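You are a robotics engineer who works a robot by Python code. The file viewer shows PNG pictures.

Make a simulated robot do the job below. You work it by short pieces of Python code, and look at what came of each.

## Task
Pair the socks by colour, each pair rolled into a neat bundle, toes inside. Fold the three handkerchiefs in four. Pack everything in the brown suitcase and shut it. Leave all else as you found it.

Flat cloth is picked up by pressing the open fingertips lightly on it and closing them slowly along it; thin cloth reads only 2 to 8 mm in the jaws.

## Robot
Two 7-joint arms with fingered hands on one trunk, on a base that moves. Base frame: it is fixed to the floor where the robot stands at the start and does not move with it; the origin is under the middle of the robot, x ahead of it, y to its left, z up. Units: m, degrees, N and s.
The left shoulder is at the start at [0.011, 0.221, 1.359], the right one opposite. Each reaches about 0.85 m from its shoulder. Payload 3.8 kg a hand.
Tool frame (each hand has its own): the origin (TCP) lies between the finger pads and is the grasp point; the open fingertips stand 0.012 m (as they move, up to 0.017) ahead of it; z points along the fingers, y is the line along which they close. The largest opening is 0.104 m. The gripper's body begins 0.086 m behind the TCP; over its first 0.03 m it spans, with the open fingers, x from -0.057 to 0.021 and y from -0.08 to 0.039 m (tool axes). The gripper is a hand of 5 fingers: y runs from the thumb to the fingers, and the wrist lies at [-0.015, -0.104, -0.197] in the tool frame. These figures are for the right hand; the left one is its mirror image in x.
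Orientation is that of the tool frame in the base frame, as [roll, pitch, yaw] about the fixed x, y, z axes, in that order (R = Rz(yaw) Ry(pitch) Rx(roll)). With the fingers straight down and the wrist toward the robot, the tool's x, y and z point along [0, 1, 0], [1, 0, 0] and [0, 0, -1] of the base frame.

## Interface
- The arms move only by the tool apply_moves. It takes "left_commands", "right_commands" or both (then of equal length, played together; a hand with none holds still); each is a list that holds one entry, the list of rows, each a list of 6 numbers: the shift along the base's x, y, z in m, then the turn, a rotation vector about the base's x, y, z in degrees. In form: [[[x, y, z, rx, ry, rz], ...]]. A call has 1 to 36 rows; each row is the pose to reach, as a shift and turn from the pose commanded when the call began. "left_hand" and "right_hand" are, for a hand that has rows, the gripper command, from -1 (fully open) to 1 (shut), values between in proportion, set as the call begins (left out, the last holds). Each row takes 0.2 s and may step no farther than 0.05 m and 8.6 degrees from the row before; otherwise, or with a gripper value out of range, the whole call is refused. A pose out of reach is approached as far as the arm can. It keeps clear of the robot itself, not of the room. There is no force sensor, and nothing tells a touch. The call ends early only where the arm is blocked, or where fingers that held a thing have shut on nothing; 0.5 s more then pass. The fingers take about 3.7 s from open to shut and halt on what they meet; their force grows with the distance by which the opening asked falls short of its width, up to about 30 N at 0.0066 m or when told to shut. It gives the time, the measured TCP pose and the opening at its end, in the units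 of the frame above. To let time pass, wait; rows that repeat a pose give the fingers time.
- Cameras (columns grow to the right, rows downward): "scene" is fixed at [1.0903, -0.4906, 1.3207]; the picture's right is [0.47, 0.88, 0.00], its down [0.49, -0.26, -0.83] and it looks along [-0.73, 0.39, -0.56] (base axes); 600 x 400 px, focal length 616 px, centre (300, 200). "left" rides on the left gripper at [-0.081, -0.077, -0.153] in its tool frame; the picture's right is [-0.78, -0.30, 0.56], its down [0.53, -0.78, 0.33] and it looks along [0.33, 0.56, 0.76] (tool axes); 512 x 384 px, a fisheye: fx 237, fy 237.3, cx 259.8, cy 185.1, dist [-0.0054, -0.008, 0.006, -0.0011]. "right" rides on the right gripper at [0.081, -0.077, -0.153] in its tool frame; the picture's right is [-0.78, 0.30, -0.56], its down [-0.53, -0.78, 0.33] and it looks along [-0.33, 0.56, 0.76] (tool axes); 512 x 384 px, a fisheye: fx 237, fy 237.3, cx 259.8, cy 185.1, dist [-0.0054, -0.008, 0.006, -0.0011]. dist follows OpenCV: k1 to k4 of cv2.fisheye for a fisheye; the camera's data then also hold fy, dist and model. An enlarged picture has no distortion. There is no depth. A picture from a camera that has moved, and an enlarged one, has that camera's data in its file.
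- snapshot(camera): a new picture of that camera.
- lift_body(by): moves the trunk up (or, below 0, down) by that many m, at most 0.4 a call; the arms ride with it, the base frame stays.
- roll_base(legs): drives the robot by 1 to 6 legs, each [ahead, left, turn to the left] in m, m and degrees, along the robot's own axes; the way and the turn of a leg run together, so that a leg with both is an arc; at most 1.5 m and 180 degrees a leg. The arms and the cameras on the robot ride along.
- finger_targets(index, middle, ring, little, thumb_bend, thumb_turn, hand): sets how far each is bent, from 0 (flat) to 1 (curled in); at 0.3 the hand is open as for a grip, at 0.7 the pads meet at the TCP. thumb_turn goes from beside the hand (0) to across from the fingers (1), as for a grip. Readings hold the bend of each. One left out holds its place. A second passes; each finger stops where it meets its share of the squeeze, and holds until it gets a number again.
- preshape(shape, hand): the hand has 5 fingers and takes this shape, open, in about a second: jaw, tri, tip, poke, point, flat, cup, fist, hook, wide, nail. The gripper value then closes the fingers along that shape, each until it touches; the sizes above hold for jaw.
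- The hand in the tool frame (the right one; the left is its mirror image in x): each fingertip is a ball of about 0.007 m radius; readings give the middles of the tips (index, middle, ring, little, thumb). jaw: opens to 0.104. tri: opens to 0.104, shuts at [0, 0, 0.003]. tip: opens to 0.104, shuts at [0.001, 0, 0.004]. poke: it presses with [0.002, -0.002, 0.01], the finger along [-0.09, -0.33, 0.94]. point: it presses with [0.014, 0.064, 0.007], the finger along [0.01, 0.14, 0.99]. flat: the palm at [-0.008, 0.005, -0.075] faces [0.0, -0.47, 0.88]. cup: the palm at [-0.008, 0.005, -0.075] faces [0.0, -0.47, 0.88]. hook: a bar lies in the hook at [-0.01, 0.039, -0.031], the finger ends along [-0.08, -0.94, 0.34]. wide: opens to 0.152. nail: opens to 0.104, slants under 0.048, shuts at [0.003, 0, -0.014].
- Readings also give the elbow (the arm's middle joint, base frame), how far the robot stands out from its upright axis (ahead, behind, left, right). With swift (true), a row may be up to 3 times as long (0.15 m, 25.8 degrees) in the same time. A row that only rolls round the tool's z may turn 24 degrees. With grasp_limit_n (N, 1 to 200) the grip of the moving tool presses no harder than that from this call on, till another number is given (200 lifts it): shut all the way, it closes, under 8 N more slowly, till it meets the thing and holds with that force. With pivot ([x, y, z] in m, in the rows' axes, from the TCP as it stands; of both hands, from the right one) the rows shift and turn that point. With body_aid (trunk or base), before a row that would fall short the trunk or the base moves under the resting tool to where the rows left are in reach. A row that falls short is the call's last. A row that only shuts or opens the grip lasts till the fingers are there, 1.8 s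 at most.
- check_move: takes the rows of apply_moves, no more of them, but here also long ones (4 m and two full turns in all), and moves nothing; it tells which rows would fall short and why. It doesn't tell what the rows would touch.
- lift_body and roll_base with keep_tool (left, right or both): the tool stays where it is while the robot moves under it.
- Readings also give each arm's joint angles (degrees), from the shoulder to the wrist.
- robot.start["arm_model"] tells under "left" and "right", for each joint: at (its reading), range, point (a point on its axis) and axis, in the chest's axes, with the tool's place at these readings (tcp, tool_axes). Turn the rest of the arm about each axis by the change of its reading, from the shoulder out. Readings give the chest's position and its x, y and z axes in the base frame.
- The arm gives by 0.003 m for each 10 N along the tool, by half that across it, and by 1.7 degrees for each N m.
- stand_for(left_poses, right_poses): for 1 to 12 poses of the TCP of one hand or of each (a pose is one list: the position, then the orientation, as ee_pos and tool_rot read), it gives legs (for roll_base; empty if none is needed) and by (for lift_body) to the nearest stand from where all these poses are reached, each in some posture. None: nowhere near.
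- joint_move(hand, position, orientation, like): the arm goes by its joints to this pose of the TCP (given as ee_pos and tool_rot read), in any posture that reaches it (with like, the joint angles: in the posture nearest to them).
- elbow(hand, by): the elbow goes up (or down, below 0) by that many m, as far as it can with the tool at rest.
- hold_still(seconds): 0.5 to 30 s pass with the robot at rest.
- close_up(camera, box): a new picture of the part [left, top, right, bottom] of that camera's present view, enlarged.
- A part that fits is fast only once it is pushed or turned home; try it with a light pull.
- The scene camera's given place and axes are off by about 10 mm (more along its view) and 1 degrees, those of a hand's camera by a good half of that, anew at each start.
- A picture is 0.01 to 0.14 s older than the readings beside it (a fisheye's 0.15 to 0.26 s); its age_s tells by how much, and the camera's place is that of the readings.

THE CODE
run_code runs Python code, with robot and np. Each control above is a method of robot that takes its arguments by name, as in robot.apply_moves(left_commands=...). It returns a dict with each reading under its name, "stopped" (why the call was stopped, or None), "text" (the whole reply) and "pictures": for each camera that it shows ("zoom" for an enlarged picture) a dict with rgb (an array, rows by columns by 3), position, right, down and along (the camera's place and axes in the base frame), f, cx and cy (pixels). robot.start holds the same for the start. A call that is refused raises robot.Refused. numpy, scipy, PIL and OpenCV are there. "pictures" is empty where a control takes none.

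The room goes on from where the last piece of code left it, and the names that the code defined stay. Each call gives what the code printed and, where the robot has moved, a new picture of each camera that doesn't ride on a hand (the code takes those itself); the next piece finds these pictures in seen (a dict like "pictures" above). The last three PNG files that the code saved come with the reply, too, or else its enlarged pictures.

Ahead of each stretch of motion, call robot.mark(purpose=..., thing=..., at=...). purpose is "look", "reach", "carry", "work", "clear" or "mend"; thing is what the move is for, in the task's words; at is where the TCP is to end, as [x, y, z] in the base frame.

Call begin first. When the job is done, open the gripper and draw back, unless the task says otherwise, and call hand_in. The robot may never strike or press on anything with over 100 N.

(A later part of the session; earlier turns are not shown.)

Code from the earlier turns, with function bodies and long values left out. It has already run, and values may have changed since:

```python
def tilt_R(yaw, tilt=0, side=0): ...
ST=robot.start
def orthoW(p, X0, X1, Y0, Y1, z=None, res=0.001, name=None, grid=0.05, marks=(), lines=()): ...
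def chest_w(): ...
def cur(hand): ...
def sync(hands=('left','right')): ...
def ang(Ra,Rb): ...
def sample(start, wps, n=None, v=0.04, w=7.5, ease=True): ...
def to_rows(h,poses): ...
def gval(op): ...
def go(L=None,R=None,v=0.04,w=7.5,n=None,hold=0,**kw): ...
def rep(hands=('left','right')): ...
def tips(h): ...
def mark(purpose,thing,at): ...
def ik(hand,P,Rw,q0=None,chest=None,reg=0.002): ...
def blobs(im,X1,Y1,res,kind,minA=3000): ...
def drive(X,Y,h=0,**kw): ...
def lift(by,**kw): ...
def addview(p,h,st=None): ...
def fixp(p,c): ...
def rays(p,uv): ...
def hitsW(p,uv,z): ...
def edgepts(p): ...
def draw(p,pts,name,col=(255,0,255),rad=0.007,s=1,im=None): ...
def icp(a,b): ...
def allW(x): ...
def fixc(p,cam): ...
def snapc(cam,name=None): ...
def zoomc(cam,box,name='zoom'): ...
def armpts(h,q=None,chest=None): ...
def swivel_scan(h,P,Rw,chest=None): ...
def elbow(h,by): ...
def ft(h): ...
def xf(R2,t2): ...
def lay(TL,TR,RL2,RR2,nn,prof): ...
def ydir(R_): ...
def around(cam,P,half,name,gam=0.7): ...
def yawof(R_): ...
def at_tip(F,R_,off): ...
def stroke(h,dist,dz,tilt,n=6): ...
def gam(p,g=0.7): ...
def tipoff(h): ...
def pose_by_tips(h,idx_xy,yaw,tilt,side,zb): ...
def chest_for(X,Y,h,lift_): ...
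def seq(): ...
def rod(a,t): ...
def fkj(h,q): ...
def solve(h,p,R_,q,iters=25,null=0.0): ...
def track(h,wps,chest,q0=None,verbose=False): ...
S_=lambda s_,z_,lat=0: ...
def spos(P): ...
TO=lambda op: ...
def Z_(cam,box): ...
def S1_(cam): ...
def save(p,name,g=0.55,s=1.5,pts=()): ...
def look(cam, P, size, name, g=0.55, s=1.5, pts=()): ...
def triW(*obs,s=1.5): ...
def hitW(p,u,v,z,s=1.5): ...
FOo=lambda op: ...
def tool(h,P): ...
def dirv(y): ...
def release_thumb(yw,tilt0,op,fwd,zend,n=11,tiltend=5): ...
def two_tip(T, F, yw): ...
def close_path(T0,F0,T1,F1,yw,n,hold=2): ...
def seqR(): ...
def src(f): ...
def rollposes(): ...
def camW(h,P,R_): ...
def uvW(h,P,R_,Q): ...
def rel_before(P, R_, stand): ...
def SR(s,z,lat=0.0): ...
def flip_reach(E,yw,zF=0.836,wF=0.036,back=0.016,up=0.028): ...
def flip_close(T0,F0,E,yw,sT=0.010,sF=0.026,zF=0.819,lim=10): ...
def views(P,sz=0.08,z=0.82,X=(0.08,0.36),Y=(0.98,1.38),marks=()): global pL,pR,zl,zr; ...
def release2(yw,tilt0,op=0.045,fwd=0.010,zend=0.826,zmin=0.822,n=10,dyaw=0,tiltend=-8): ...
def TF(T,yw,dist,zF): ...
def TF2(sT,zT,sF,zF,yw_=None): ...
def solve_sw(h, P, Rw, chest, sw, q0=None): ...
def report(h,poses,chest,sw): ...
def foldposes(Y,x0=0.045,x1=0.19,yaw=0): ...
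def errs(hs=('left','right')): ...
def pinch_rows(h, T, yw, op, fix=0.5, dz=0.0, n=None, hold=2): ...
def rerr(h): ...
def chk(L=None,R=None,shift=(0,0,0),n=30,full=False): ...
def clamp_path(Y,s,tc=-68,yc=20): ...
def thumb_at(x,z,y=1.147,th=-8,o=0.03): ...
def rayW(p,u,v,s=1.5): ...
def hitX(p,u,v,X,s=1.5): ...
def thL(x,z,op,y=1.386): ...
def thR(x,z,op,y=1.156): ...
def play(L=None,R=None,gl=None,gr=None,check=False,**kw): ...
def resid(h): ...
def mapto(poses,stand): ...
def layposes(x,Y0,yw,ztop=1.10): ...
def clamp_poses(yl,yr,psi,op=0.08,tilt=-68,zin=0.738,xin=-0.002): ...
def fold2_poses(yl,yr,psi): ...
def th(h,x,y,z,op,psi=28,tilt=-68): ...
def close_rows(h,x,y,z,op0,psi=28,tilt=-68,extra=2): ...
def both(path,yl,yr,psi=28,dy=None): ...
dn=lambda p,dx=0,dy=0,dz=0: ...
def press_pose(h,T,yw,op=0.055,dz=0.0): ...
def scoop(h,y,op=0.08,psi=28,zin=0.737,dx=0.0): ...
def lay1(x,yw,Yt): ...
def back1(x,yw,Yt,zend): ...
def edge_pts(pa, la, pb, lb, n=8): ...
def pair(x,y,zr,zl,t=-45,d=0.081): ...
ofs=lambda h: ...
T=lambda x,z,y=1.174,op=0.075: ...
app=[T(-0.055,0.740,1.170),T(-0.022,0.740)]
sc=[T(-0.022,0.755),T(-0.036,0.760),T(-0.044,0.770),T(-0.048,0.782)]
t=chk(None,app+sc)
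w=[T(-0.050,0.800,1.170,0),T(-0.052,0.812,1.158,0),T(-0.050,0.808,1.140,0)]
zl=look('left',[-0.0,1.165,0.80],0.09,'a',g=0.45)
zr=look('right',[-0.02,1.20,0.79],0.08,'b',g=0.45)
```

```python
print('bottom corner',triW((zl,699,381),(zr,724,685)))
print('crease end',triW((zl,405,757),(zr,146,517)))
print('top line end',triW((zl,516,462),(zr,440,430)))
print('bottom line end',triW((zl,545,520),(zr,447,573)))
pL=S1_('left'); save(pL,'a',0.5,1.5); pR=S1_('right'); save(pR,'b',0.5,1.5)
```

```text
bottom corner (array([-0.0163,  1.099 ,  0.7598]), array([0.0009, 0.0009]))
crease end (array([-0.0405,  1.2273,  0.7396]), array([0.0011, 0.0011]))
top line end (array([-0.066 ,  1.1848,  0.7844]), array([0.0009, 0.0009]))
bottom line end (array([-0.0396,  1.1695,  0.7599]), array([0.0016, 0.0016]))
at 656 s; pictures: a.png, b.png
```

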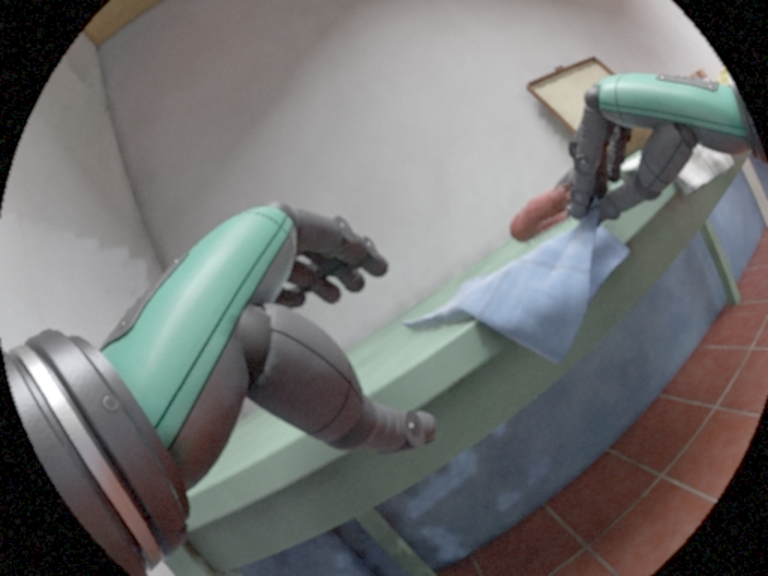

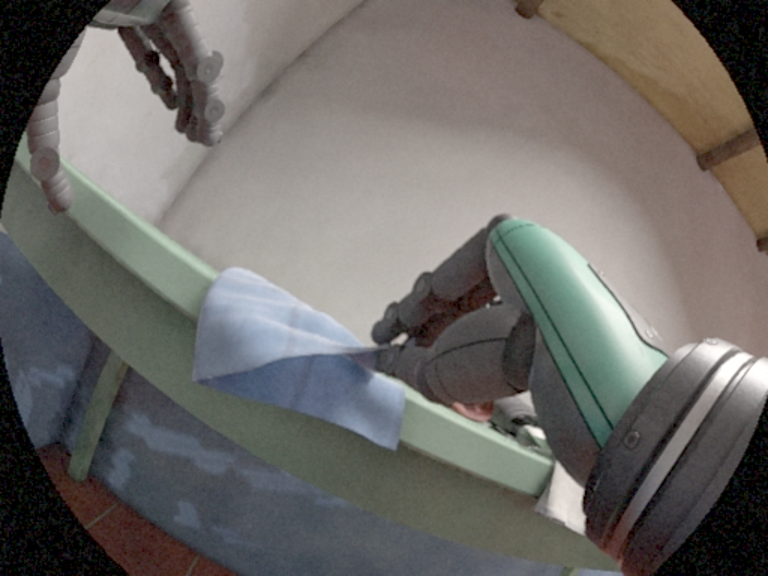

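```python
w=[T(-0.048,0.790,1.128,0),T(-0.042,0.768,1.117,0)]
w2=[T(-0.044,0.752,1.117,0.03),T(-0.062,0.735,1.117,0.06),T(-0.075,0.738,1.115,0.075)]
t=chk(None,w+w2); print(t)
if t.startswith('every'):
    r=go(None,w,v=0.008)
    r=play(None,[T(-0.042,0.768,1.117,op) for op in (0.004,0.009,0.015,0.02)],gr=gval(0.08))
    r=go(None,w2,v=0.008)
    zl=look('left',[-0.02,1.17,0.775],0.1,'a',g=0.45); zr=look('right',[-0.02,1.17,0.775],0.1,'b',g=0.45)
```

```text
every row is in reach
t658.2 right [-0.042   1.1171  0.7762] err [-0.0002  0.0001 -0.0003] 0.1 deg open 0.0 q [7.1, 34.4, -58.4, 85.5, -115.2, -58.0, 144.0]
t659.5 right [-0.0387  1.1177  0.7854] err [-0.0005 -0.0004 -0.0004] 0.2 deg open 0.0789 q [7.0, 35.1, -57.7, 87.6, -114.2, -56.8, 142.6]
t661.1 right [-0.0621  1.1189  0.7806] err [-0.0009 -0.0001 -0.0007] 0.2 deg open 0.0786 q [4.5, 35.9, -58.7, 89.0, -114.9, -59.1, 141.7]
at 661 s; pictures: scene, a.png, b.png
```

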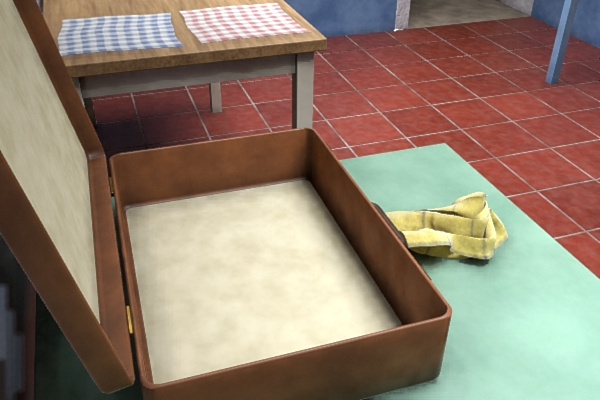

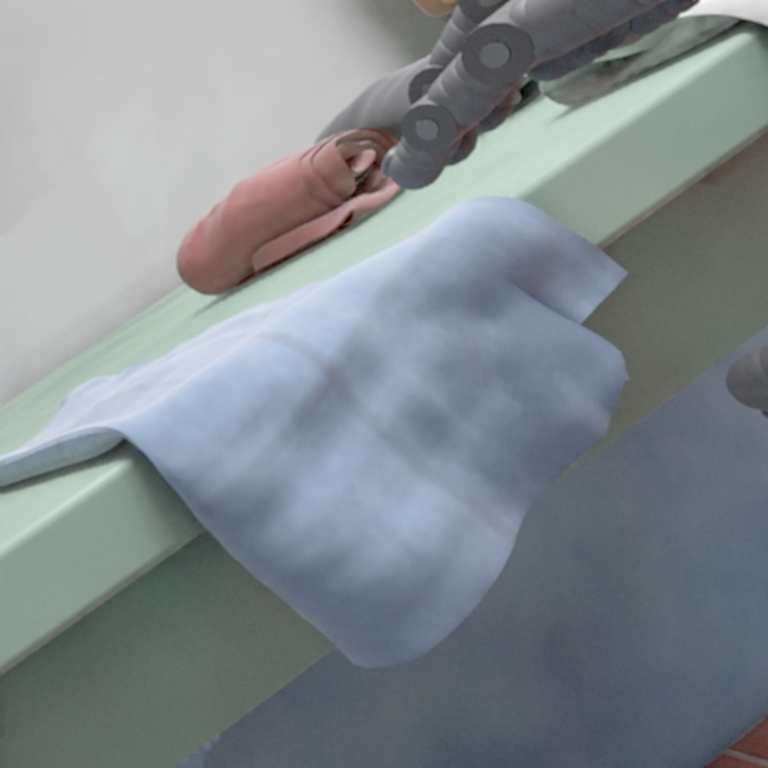

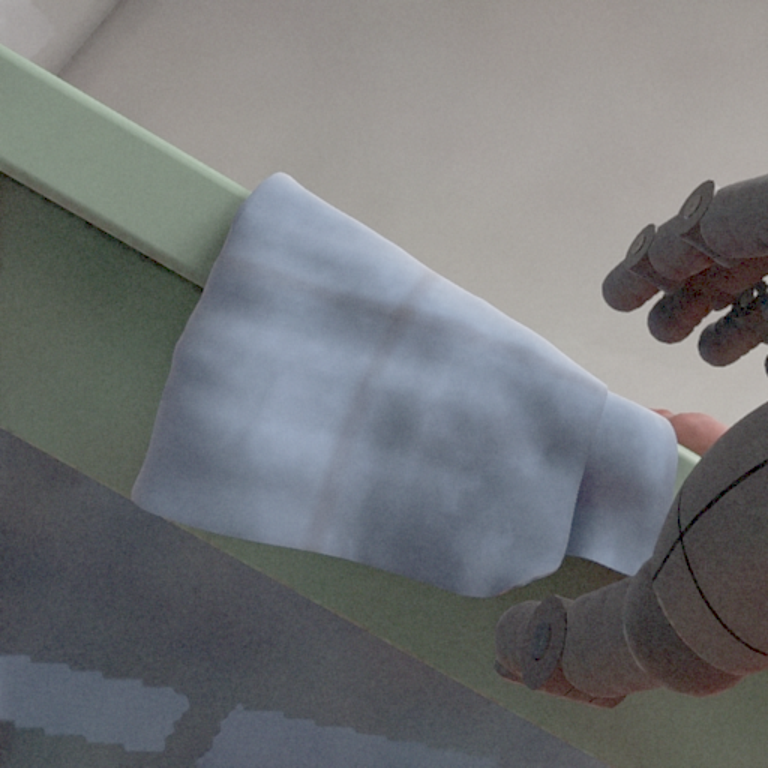

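```python
rep()
for nm,a,b in [('crease end',(362,666),(131,496)),('top line end',(514,540),(312,550)),('top corner?',(628,378),(560,566)),('cross',(583,323),(567,555))]:
    print(nm,triW((zl,*a),(zr,*b)))
print('bottom corner',hitX(zl,627,272,-0.018),hitX(zl,627,272,-0.024))
z1=look('left',[-0.025,1.125,0.755],0.045,'a',g=0.45); z2=look('right',[-0.025,1.125,0.755],0.045,'b',g=0.45)
pL=S1_('left'); save(pL,'c',0.5,1.5)
```

```text
t661.1 left [-0.0801  1.3155  0.8296] err [-0.0001  0.0005 -0.0004] 0.3 deg open 0.08 q [33.1, 58.5, -89.9, 110.0, -91.3, -54.8, 136.9]
t661.1 right [-0.0621  1.1189  0.7806] err [-0.0009 -0.0001 -0.0007] 0.2 deg open 0.0786 q [4.5, 35.9, -58.7, 89.0, -114.9, -59.1, 141.7]
crease end (array([-0.0166,  1.2182,  0.7081]), array([0.0005, 0.0005]))
top line end (array([-0.0333,  1.167 ,  0.7211]), array([0.0016, 0.0016]))
top corner? (array([-0.0365,  1.1094,  0.7444]), array([0.0067, 0.0067]))
cross (array([-0.0239,  1.1031,  0.7533]), array([0.0006, 0.0006]))
bottom corner [-0.018   1.0752  0.7565] [-0.024   1.0811  0.7586]
at 661 s; pictures: a.png, b.png, c.png
```

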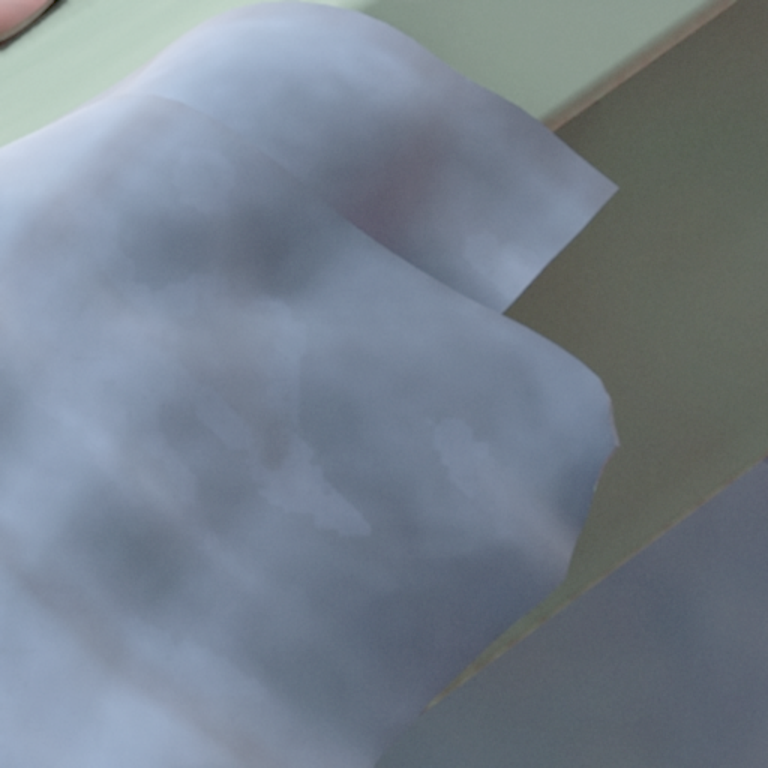

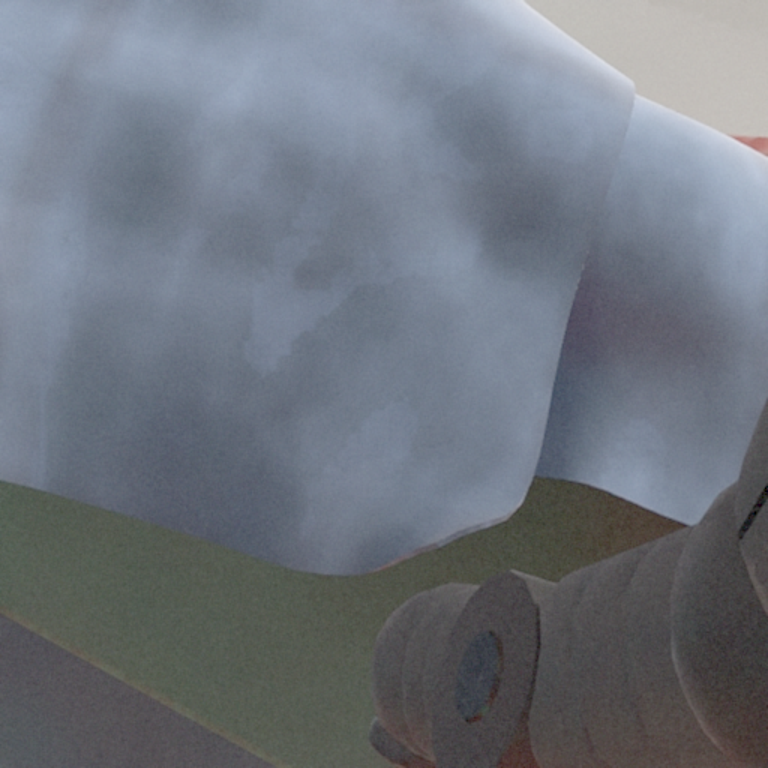

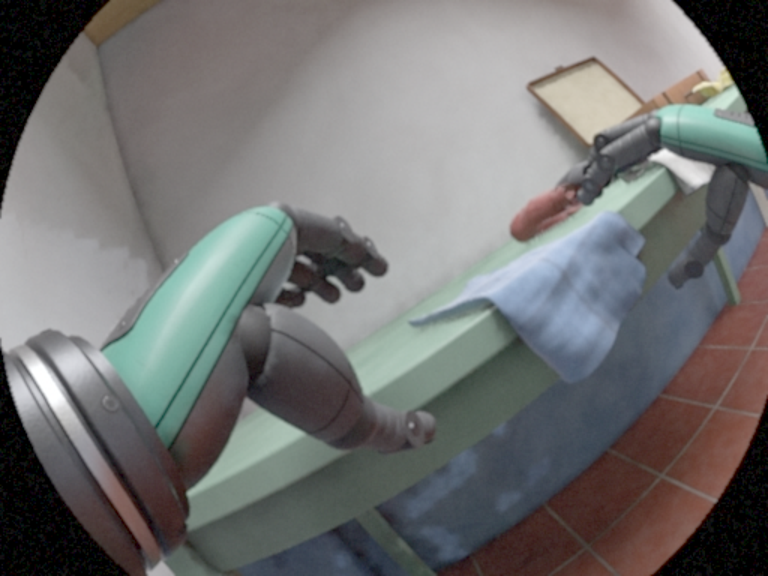

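```python
TL=lambda x,z,y=1.126,op=0.102,tl_=-70: th('left',x,y,z,op,14,tl_)
wr=[(np.array([-0.09,1.04,0.80]),tilt_R(22,-62)),(np.array([-0.095,0.985,0.815]),tilt_R(26,-58))]
wl=[(np.array([-0.085,1.25,0.80]),tilt_R(-20,-64)),TL(-0.075,0.712,1.135)]
app=[TL(-0.05,0.709,1.130),TL(-0.022,0.709)]
sc=[TL(-0.022,0.730),TL(-0.040,0.735),TL(-0.051,0.748),TL(-0.057,0.762)]
t=chk(wl+app+sc,wr); print(t); t2=chk(wl,wr); print(t2)
if t2.startswith('every'):
    mark('mend','blue handkerchief',sc[-1][0])
    r=go(wl,wr,v=0.03,gl=gval(0.102)); print(ST['stands out'])
    print(chk(app+sc,None))
    zl=look('left',[-0.025,1.125,0.745],0.055,'a',g=0.45); zr=look('right',[-0.025,1.125,0.745],0.055,'b',g=0.45)
```

```text
every row is in reach
every row is in reach
t663.2 left [-0.0579  1.13    0.7682] err [ 0.0002 -0.0008 -0.0003] 0.2 deg open 0.0983 q [26.2, 10.0, -88.6, 65.6, -96.2, -74.2, 130.7]
t663.2 right [-0.0953  0.9843  0.8146] err [-0.0003 -0.0007 -0.0004] 0.2 deg open 0.0786 q [-0.6, 69.9, -56.4, 106.2, -110.9, -54.3, 158.3]
[0.47, 0.37, 0.36, 0.56]
every row is in reach
at 663 s; pictures: scene, a.png, b.png
```

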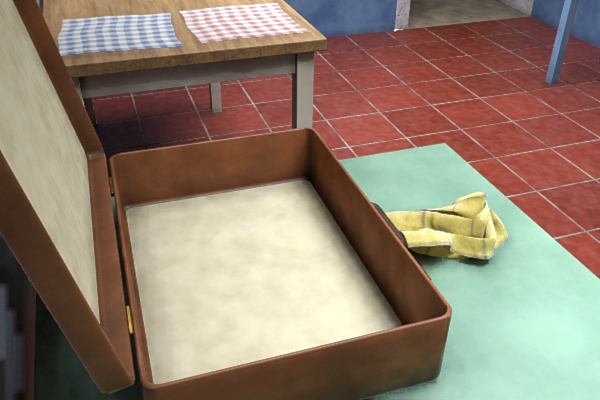

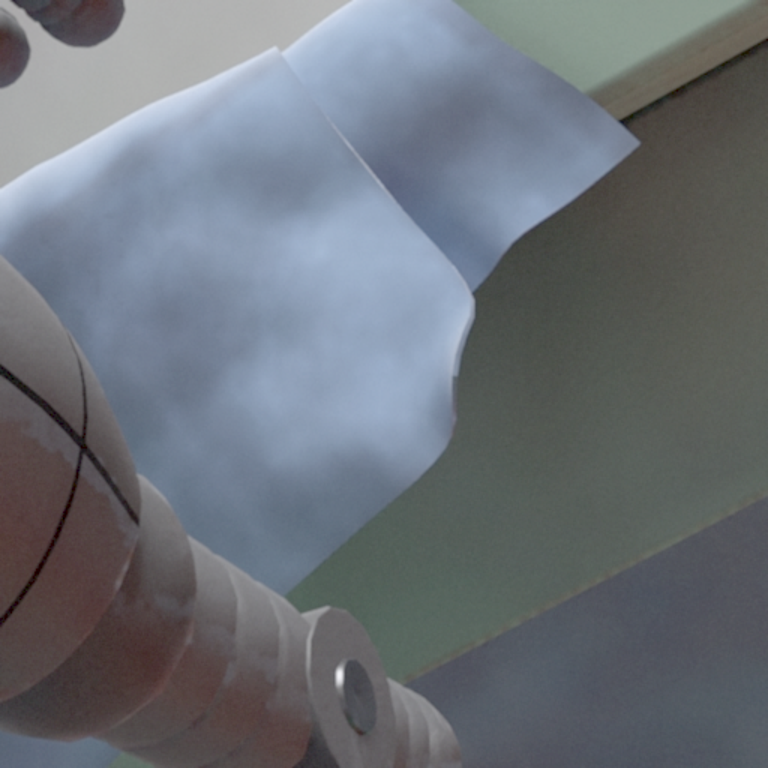

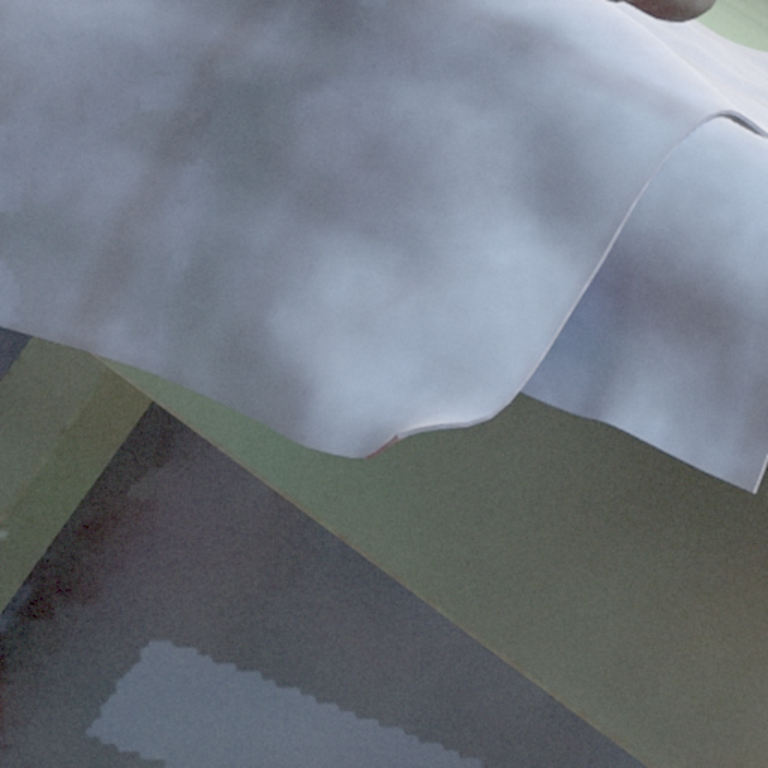

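```python
rep()
for nm,a,b in [('corner tip',(456,376),(397,437)),('bend on side edge',(473,303),(497,414)),('bend on end edge',(450,440),(360,458)),('bottom corner',(640,144),(755,492)),('bottom end pt',(513,243),(603,421))]:
    print(nm,triW((zl,*a),(zr,*b)))
print(tips('left').round(3))
```

```text
t663.2 left [-0.0579  1.13    0.7682] err [ 0.0002 -0.0008 -0.0003] 0.2 deg open 0.0983 q [26.2, 10.0, -88.6, 65.6, -96.2, -74.2, 130.7]
t663.2 right [-0.0953  0.9843  0.8146] err [-0.0003 -0.0007 -0.0004] 0.2 deg open 0.0786 q [-0.6, 69.9, -56.4, 106.2, -110.9, -54.3, 158.3]
corner tip (array([-0.0371,  1.1142,  0.7401]), array([0.0007, 0.0007]))
bend on side edge (array([-0.0285,  1.1076,  0.748 ]), array([0.0009, 0.0009]))
bend on end edge (array([-0.0318,  1.1199,  0.7325]), array([0.0007, 0.0007]))
bottom corner (array([-0.0138,  1.0728,  0.7568]), array([0.0005, 0.0005]))
bottom end pt (array([-0.0175,  1.098 ,  0.753 ]), array([0.0008, 0.0008]))
[[-0.038  1.119  0.82 ]
 [-0.032  1.135  0.822]
 [-0.032  1.153  0.823]
 [-0.046  1.172  0.827]
 [-0.075  1.135  0.712]]
at 663 s; pictures: none, as the robot has not moved
```

```python
TL=lambda x,z,y=1.132,op=0.100,tl_=-70: th('left',x,y,z,op,14,tl_)
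app=[TL(-0.052,0.711,1.135),TL(-0.022,0.711)]
sc=[TL(-0.022,0.731),TL(-0.040,0.736),TL(-0.050,0.748),TL(-0.055,0.762)]
t=chk(app+sc,None); print(t)
if t.startswith('every'):
    r=go(app,None,v=0.014,w=5); print(tips('left').round(3))
    r=go(sc,None,v=0.007)
    zl=look('left',[-0.04,1.125,0.765],0.05,'a',g=0.45); zr=look('right',[-0.04,1.125,0.765],0.05,'b',g=0.45)
```

```text
every row is in reach
t664.4 left [-0.0056  1.1273  0.7663] err [-0.0001 -0.0006 -0.0002] 0.3 deg open 0.0983 q [30.7, 5.2, -87.0, 55.4, -95.5, -70.7, 136.6]
[[ 0.014  1.116  0.818]
 [ 0.02   1.132  0.82 ]
 [ 0.021  1.151  0.822]
 [ 0.007  1.169  0.825]
 [-0.023  1.132  0.71 ]]
t666.9 left [-0.0384  1.1282  0.817 ] err [ 0.0001  0.0004 -0.0005] 0.4 deg open 0.0983 q [28.1, 14.4, -85.2, 77.5, -92.9, -69.2, 123.0]
at 667 s; pictures: scene, a.png, b.png
```

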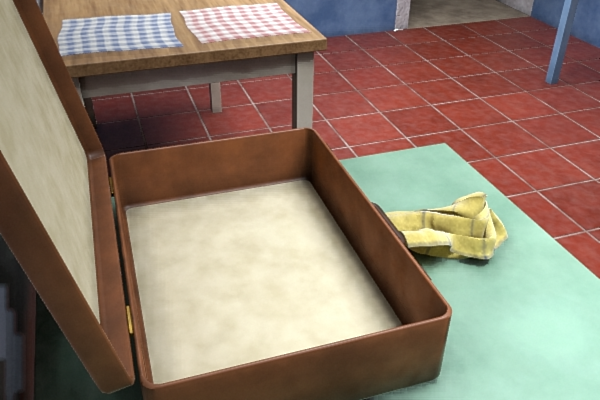

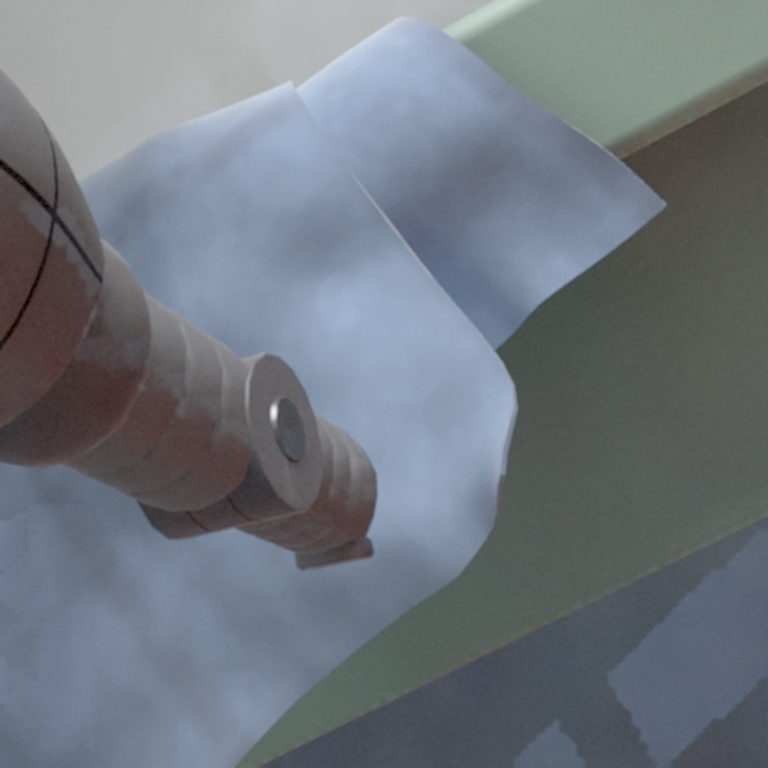

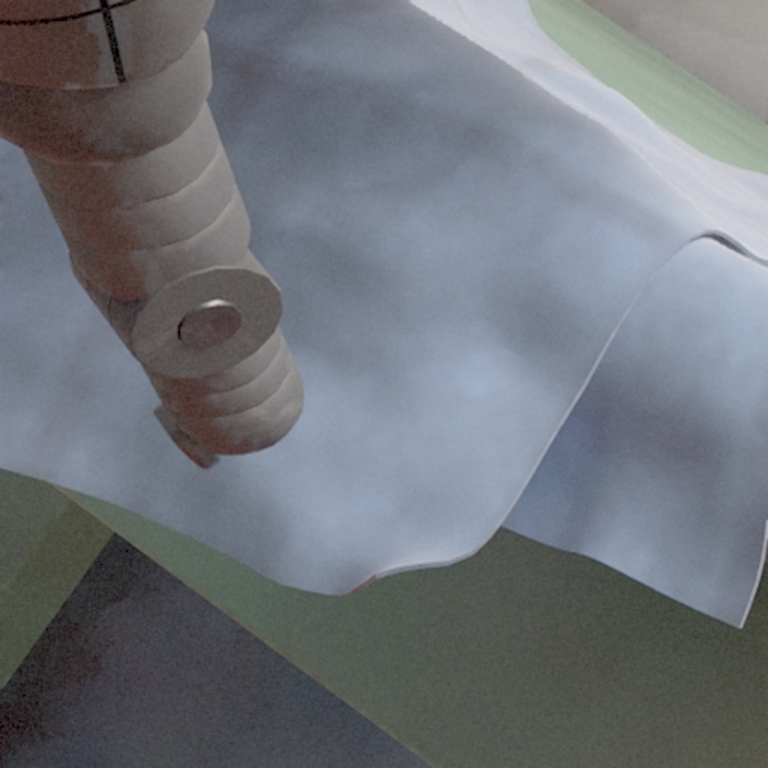

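```python
TL=lambda x,z,op,y=1.132,tl_=-74: th('left',x,y,z,op,14,tl_)
app=[TL(-0.060,0.735,0.10,1.134),TL(-0.052,0.712,0.10,1.134),TL(-0.023,0.712,0.10)]
rise=[TL(-0.0235,0.716,0.097),TL(-0.024,0.722,0.092),TL(-0.025,0.728,0.086),TL(-0.026,0.734,0.081),TL(-0.027,0.740,0.075),TL(-0.029,0.746,0.070),TL(-0.032,0.752,0.066),TL(-0.036,0.757,0.066)]
t=chk(app+rise,None); print(t)
if t.startswith('every'):
    r=go(app,None,v=0.014,w=5)
    r=play(rise,None,gl=gval(0.066)); print(tips('left').round(3))
    zl=look('left',[-0.035,1.125,0.755],0.045,'a',g=0.45); zr=look('right',[-0.035,1.125,0.755],0.045,'b',g=0.45)
```

```text
every row is in reach
t668.7 left [-0.01    1.1287  0.7684] err [ 0.0002 -0.0001 -0.0002] 0.2 deg open 0.0983 q [30.2, 2.8, -87.5, 49.8, -99.5, -75.0, 140.5]
t670.8 left [-0.0283  1.1301  0.7968] err [-0.0005  0.0002 -0.0004] 0.2 deg open 0.0681 q [28.9, 9.4, -86.6, 64.7, -98.3, -73.6, 132.1]
[[-0.016  1.12   0.834]
 [-0.011  1.138  0.834]
 [-0.011  1.155  0.835]
 [-0.018  1.172  0.841]
 [-0.036  1.132  0.757]]
at 671 s; pictures: scene, a.png, b.png
```

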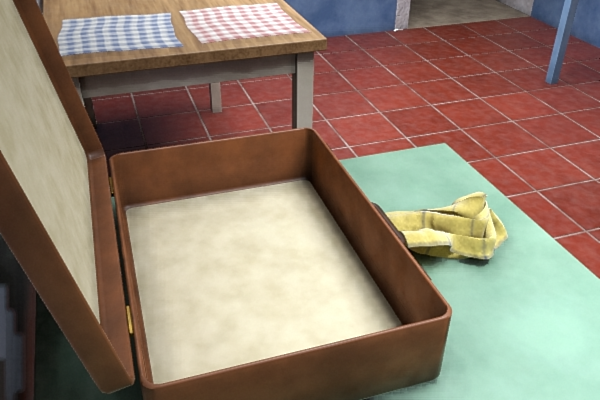

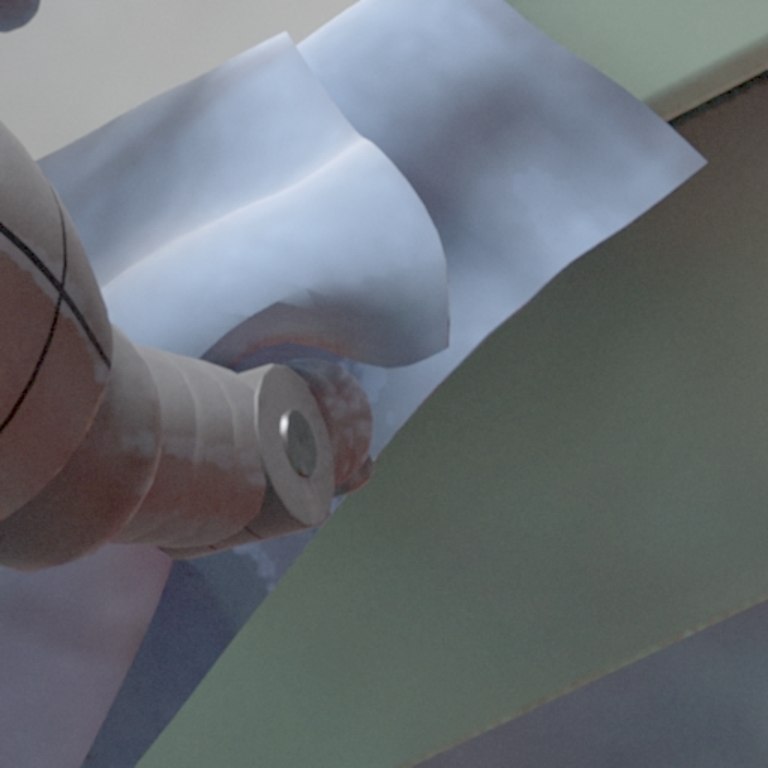

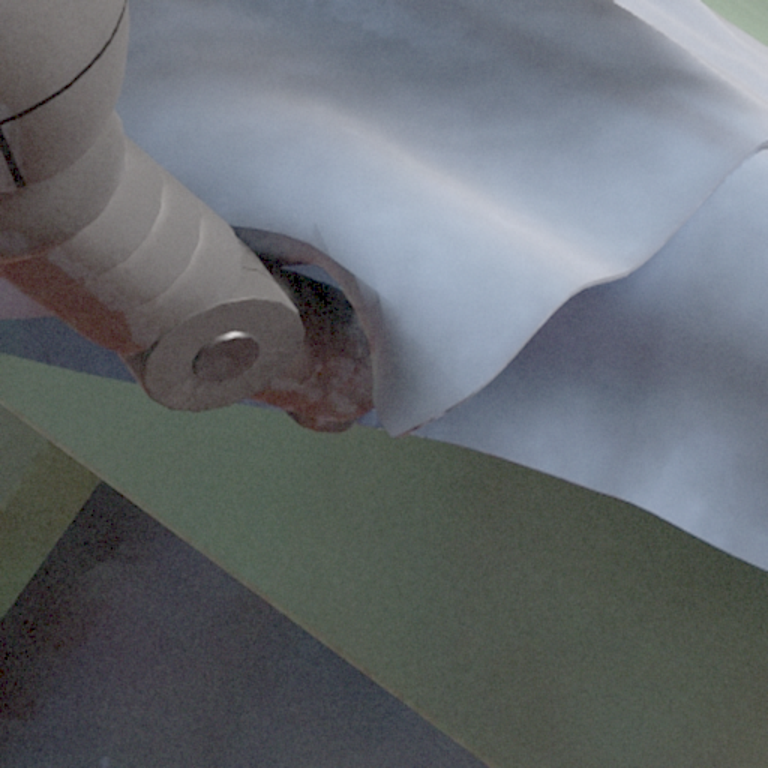

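```python
n=14
rows=[TL(-0.036-0.007*min(1,(i+1)/5),0.757+0.009*min(1,(i+1)/5),max(0,0.067-0.0056*(i+0.7))) for i in range(n)]
r=play(rows,None,gl=1,grasp_limit_n=12); ft('left')
zl=look('left',[-0.04,1.125,0.77],0.045,'a',g=0.45); zr=look('right',[-0.04,1.125,0.77],0.045,'b',g=0.45)
```

```text
t673.9 left [-0.0436  1.1324  0.7744] err [ 0.      0.0002 -0.0001] 0.2 deg open 0.0 q [27.2, 7.6, -87.9, 59.6, -100.0, -76.4, 135.2]
left tips [[-0.0055, 0.0031, 0.0039], [0.0114, 0.0011, 0.0031], [0.0277, 0.0007, 0.0008], [0.0431, 0.0014, -0.0125], [0.0002, -0.0086, 0.0038]] [0.7, 0.72, 0.72, 0.72, 0.7, 1.0] z [0.7763 0.7746 0.7748 0.7791 0.7651]
at 674 s; pictures: scene, a.png, b.png
```

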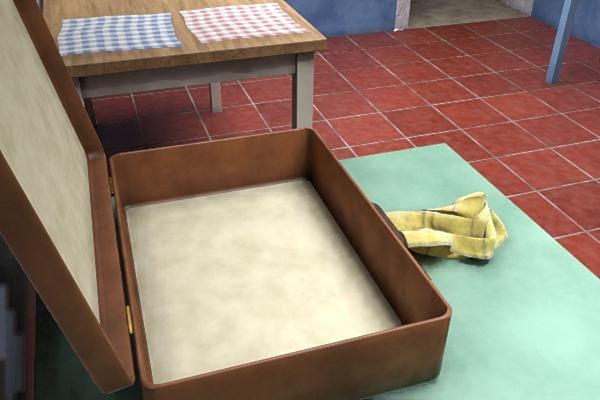

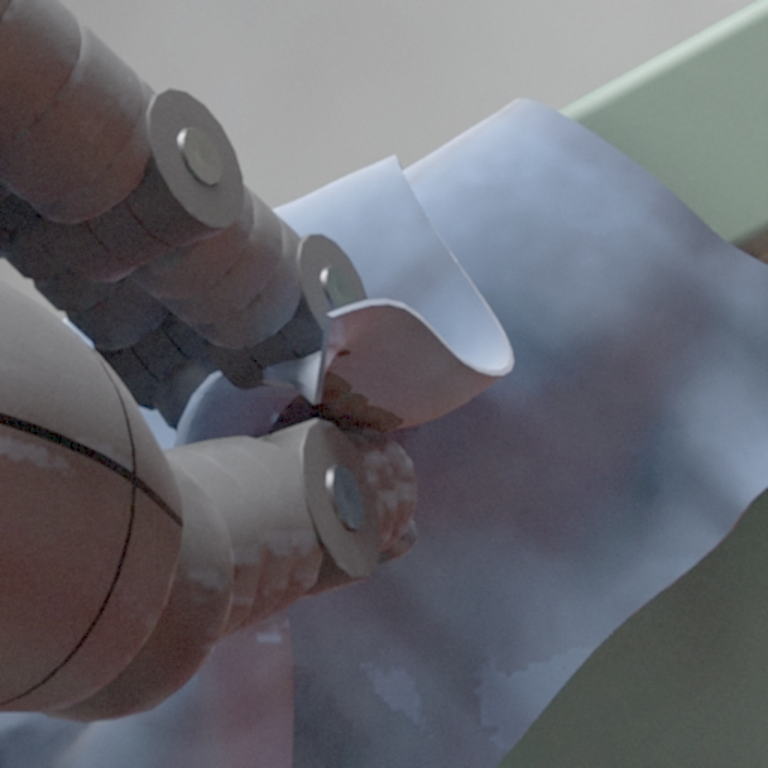

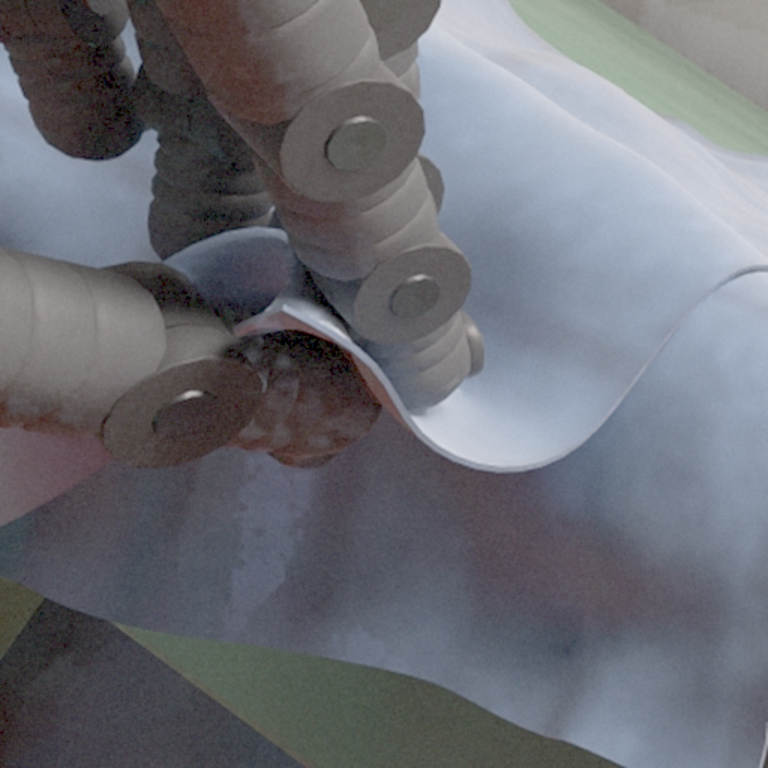

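```python
w=[(np.array([-0.062,1.15,0.815]),tilt_R(-14,-68)),(np.array([-0.07,1.22,0.85]),tilt_R(-14,-62)),(np.array([-0.062,1.29,0.84]),tilt_R(-12,-62)),(np.array([-0.05,1.325,0.815]),tilt_R(-10,-64))]
t=chk(w,None); print(t)
if t.startswith('every'):
    mark('mend','blue handkerchief',w[-1][0])
    r=go(w,None,v=0.018); print(ST['stands out'])
    zl=look('left',[-0.04,1.30,0.80],0.07,'a',g=0.45); zr=look('right',[-0.02,1.18,0.79],0.16,'b',g=0.45); pL=S1_('left'); save(pL,'c',0.5,1.5)
```

```text
every row is in reach
t678.4 left [-0.0504  1.325   0.8152] err [-0.0004 -0.      0.0002] 0.3 deg open 0.0 q [25.4, 46.7, -82.6, 100.0, -88.4, -67.8, 130.0]
[0.46, 0.37, 0.48, 0.56]
at 679 s; pictures: scene, a.png, b.png, c.png
```

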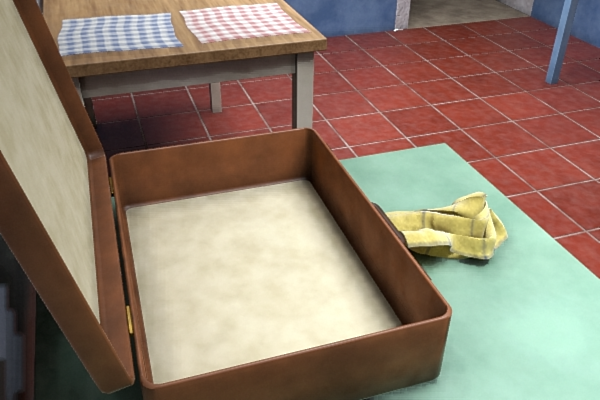

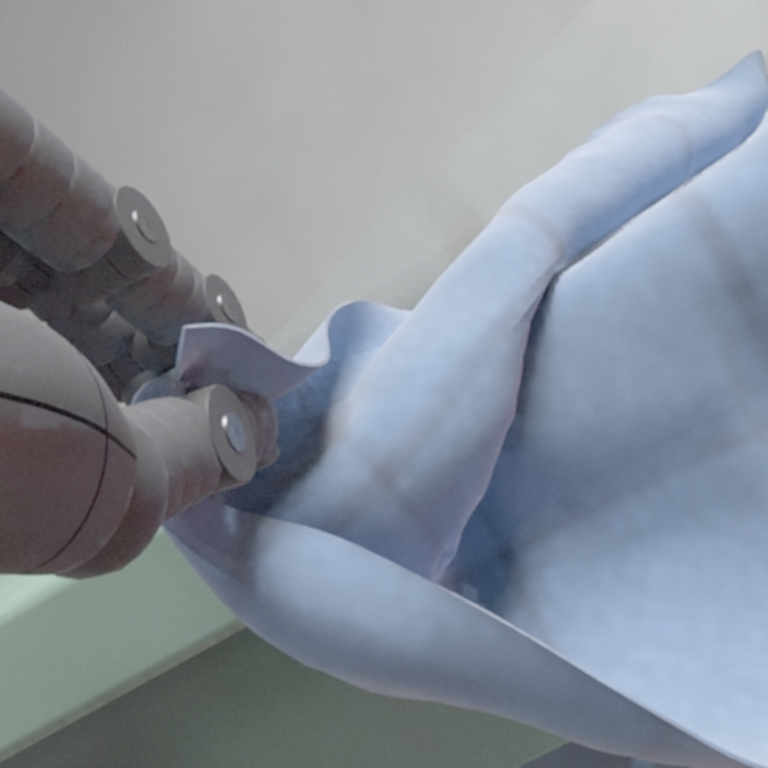

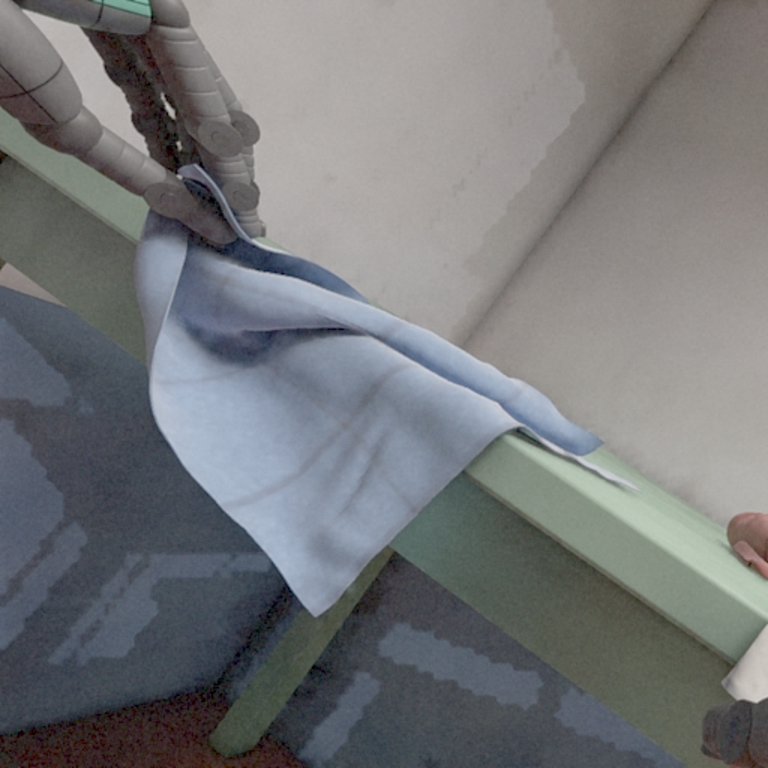

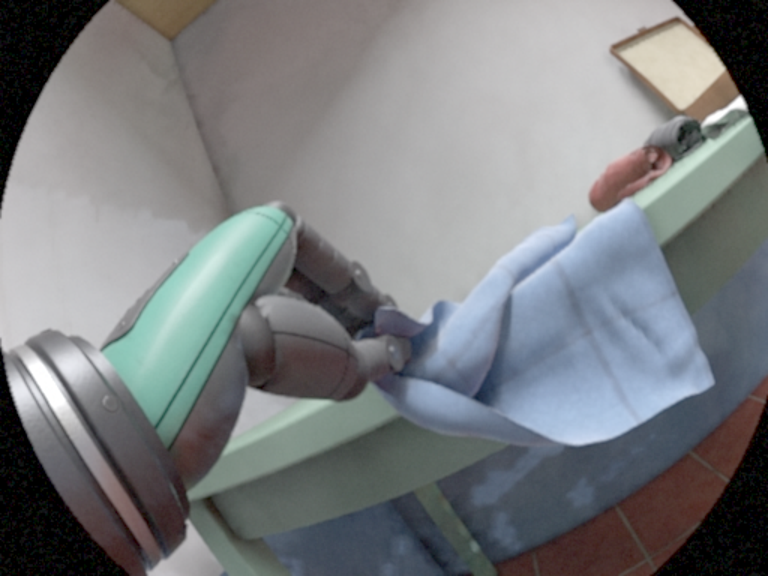

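```python
print('right corner',triW((pL,714,383),(zr,316,617)))
wr=[(np.array([-0.085,1.03,0.87]),tilt_R(24,-35)),(np.array([0.0,1.11,0.885]),tilt_R(22,0))]
t=chk(None,wr); print(t)
if t.startswith('every'):
    mark('mend','blue handkerchief',wr[-1][0])
    r=go(None,wr,v=0.03,gr=gval(0.024))
    pR=S1_('right'); orthoW(gam(pR,0.5),-0.10,0.26,1.04,1.42,z=0.803,res=0.0005,name='a',grid=0.025); save(pR,'b',0.5,1.5)
```

```text
right corner (array([-0.0333,  1.1665,  0.6728]), array([0.0013, 0.0013]))
every row is in reach
t681.2 right [0.0002 1.1098 0.8842] err [ 0.0002 -0.0002 -0.0008] 0.3 deg open 0.0241 q [50.6, 47.6, -60.8, 114.0, 38.6, -66.7, 40.5]
at 681 s; pictures: scene, a.png, b.png
```

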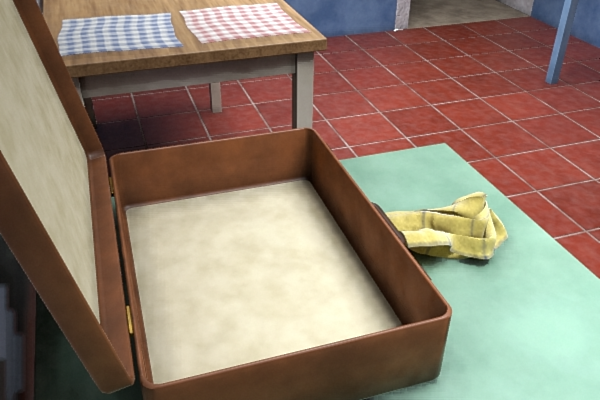

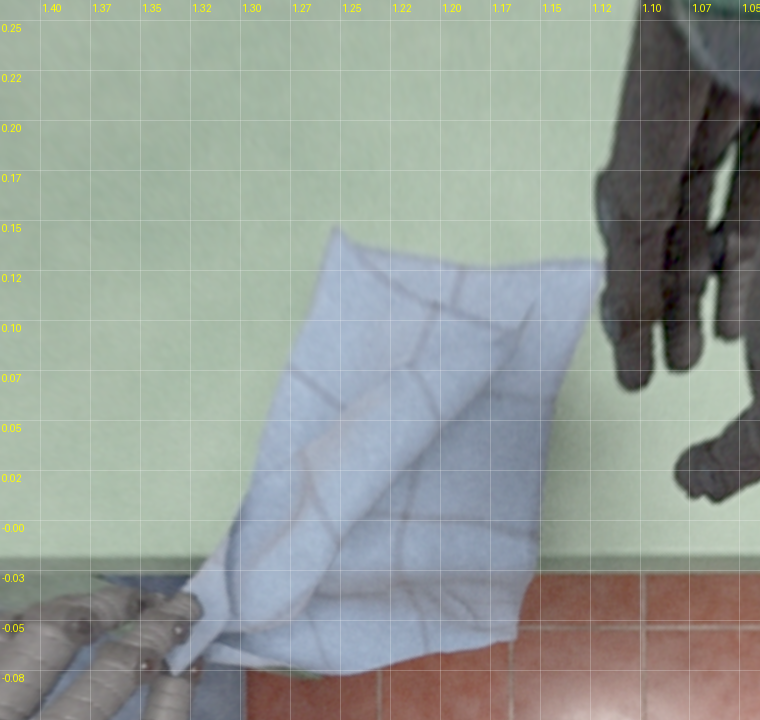

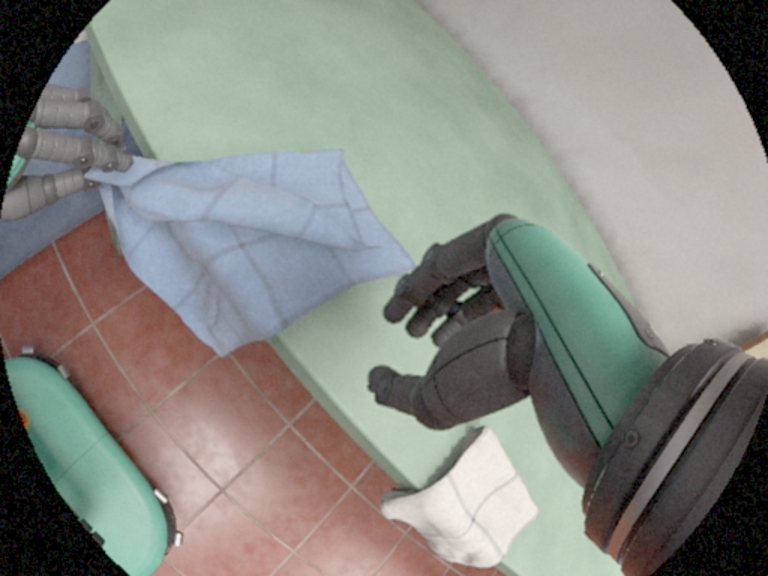

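```python
o=ofs('right'); Rp=tilt_R(22,11)
w=[at_tip([0.002,1.176,0.825],Rp,o),at_tip([0.002,1.178,0.8012],Rp,o)]
w2=[at_tip([0.012,1.14,0.8012],Rp,o),at_tip([0.04,1.125,0.8012],Rp,o),at_tip([0.088,1.122,0.8012],Rp,o)]
t=chk(None,w+w2); print(t)
if t.startswith('every'):
    r=go(None,w[:1],v=0.025); r=go(None,w[1:],v=0.008); errs(['right'])
    r=go(None,w2,v=0.012); errs(['right'])
    pR=S1_('right'); orthoW(gam(pR,0.5),-0.10,0.26,1.04,1.42,z=0.803,res=0.0005,name='a',grid=0.025); pL=S1_('left'); save(pL,'b',0.5,1.5); save(pR,'c',0.5,1.5)
```

```text
every row is in reach
t682.6 right [-0.0159  1.1718  0.8319] err [-0.0002  0.0002 -0.0006] 0.4 deg open 0.0241 q [52.4, 32.0, -66.0, 101.1, 38.6, -75.0, 40.9]
t683.7 right [-0.0151  1.1735  0.8108] err [ 0.0005 -0.      0.0021] 0.3 deg open 0.0244 q [50.8, 31.2, -66.9, 98.7, 36.6, -72.2, 40.8]
right z cmd 0.8087 meas 0.8108 tips z [0.8035 0.8031 0.806  0.8192 0.812 ] tool [[0.0054, 0.0188, 0.0038], [-0.011, 0.0192, 0.0042], [-0.0002, -0.0201, 0.0027]]
t686.2 right [0.069  1.1184 0.8105] err [-0.0014  0.0009  0.0018] 0.3 deg open 0.0238 q [56.1, 30.3, -63.8, 81.1, 46.3, -64.8, 25.4]
right z cmd 0.8087 meas 0.8105 tips z [0.8032 0.8027 0.8056 0.8186 0.8116] tool [[0.0056, 0.0187, 0.0038], [-0.011, 0.0192, 0.0042], [-0.0002, -0.0201, 0.0027]]
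at 687 s; pictures: scene, a.png, b.png, c.png
```

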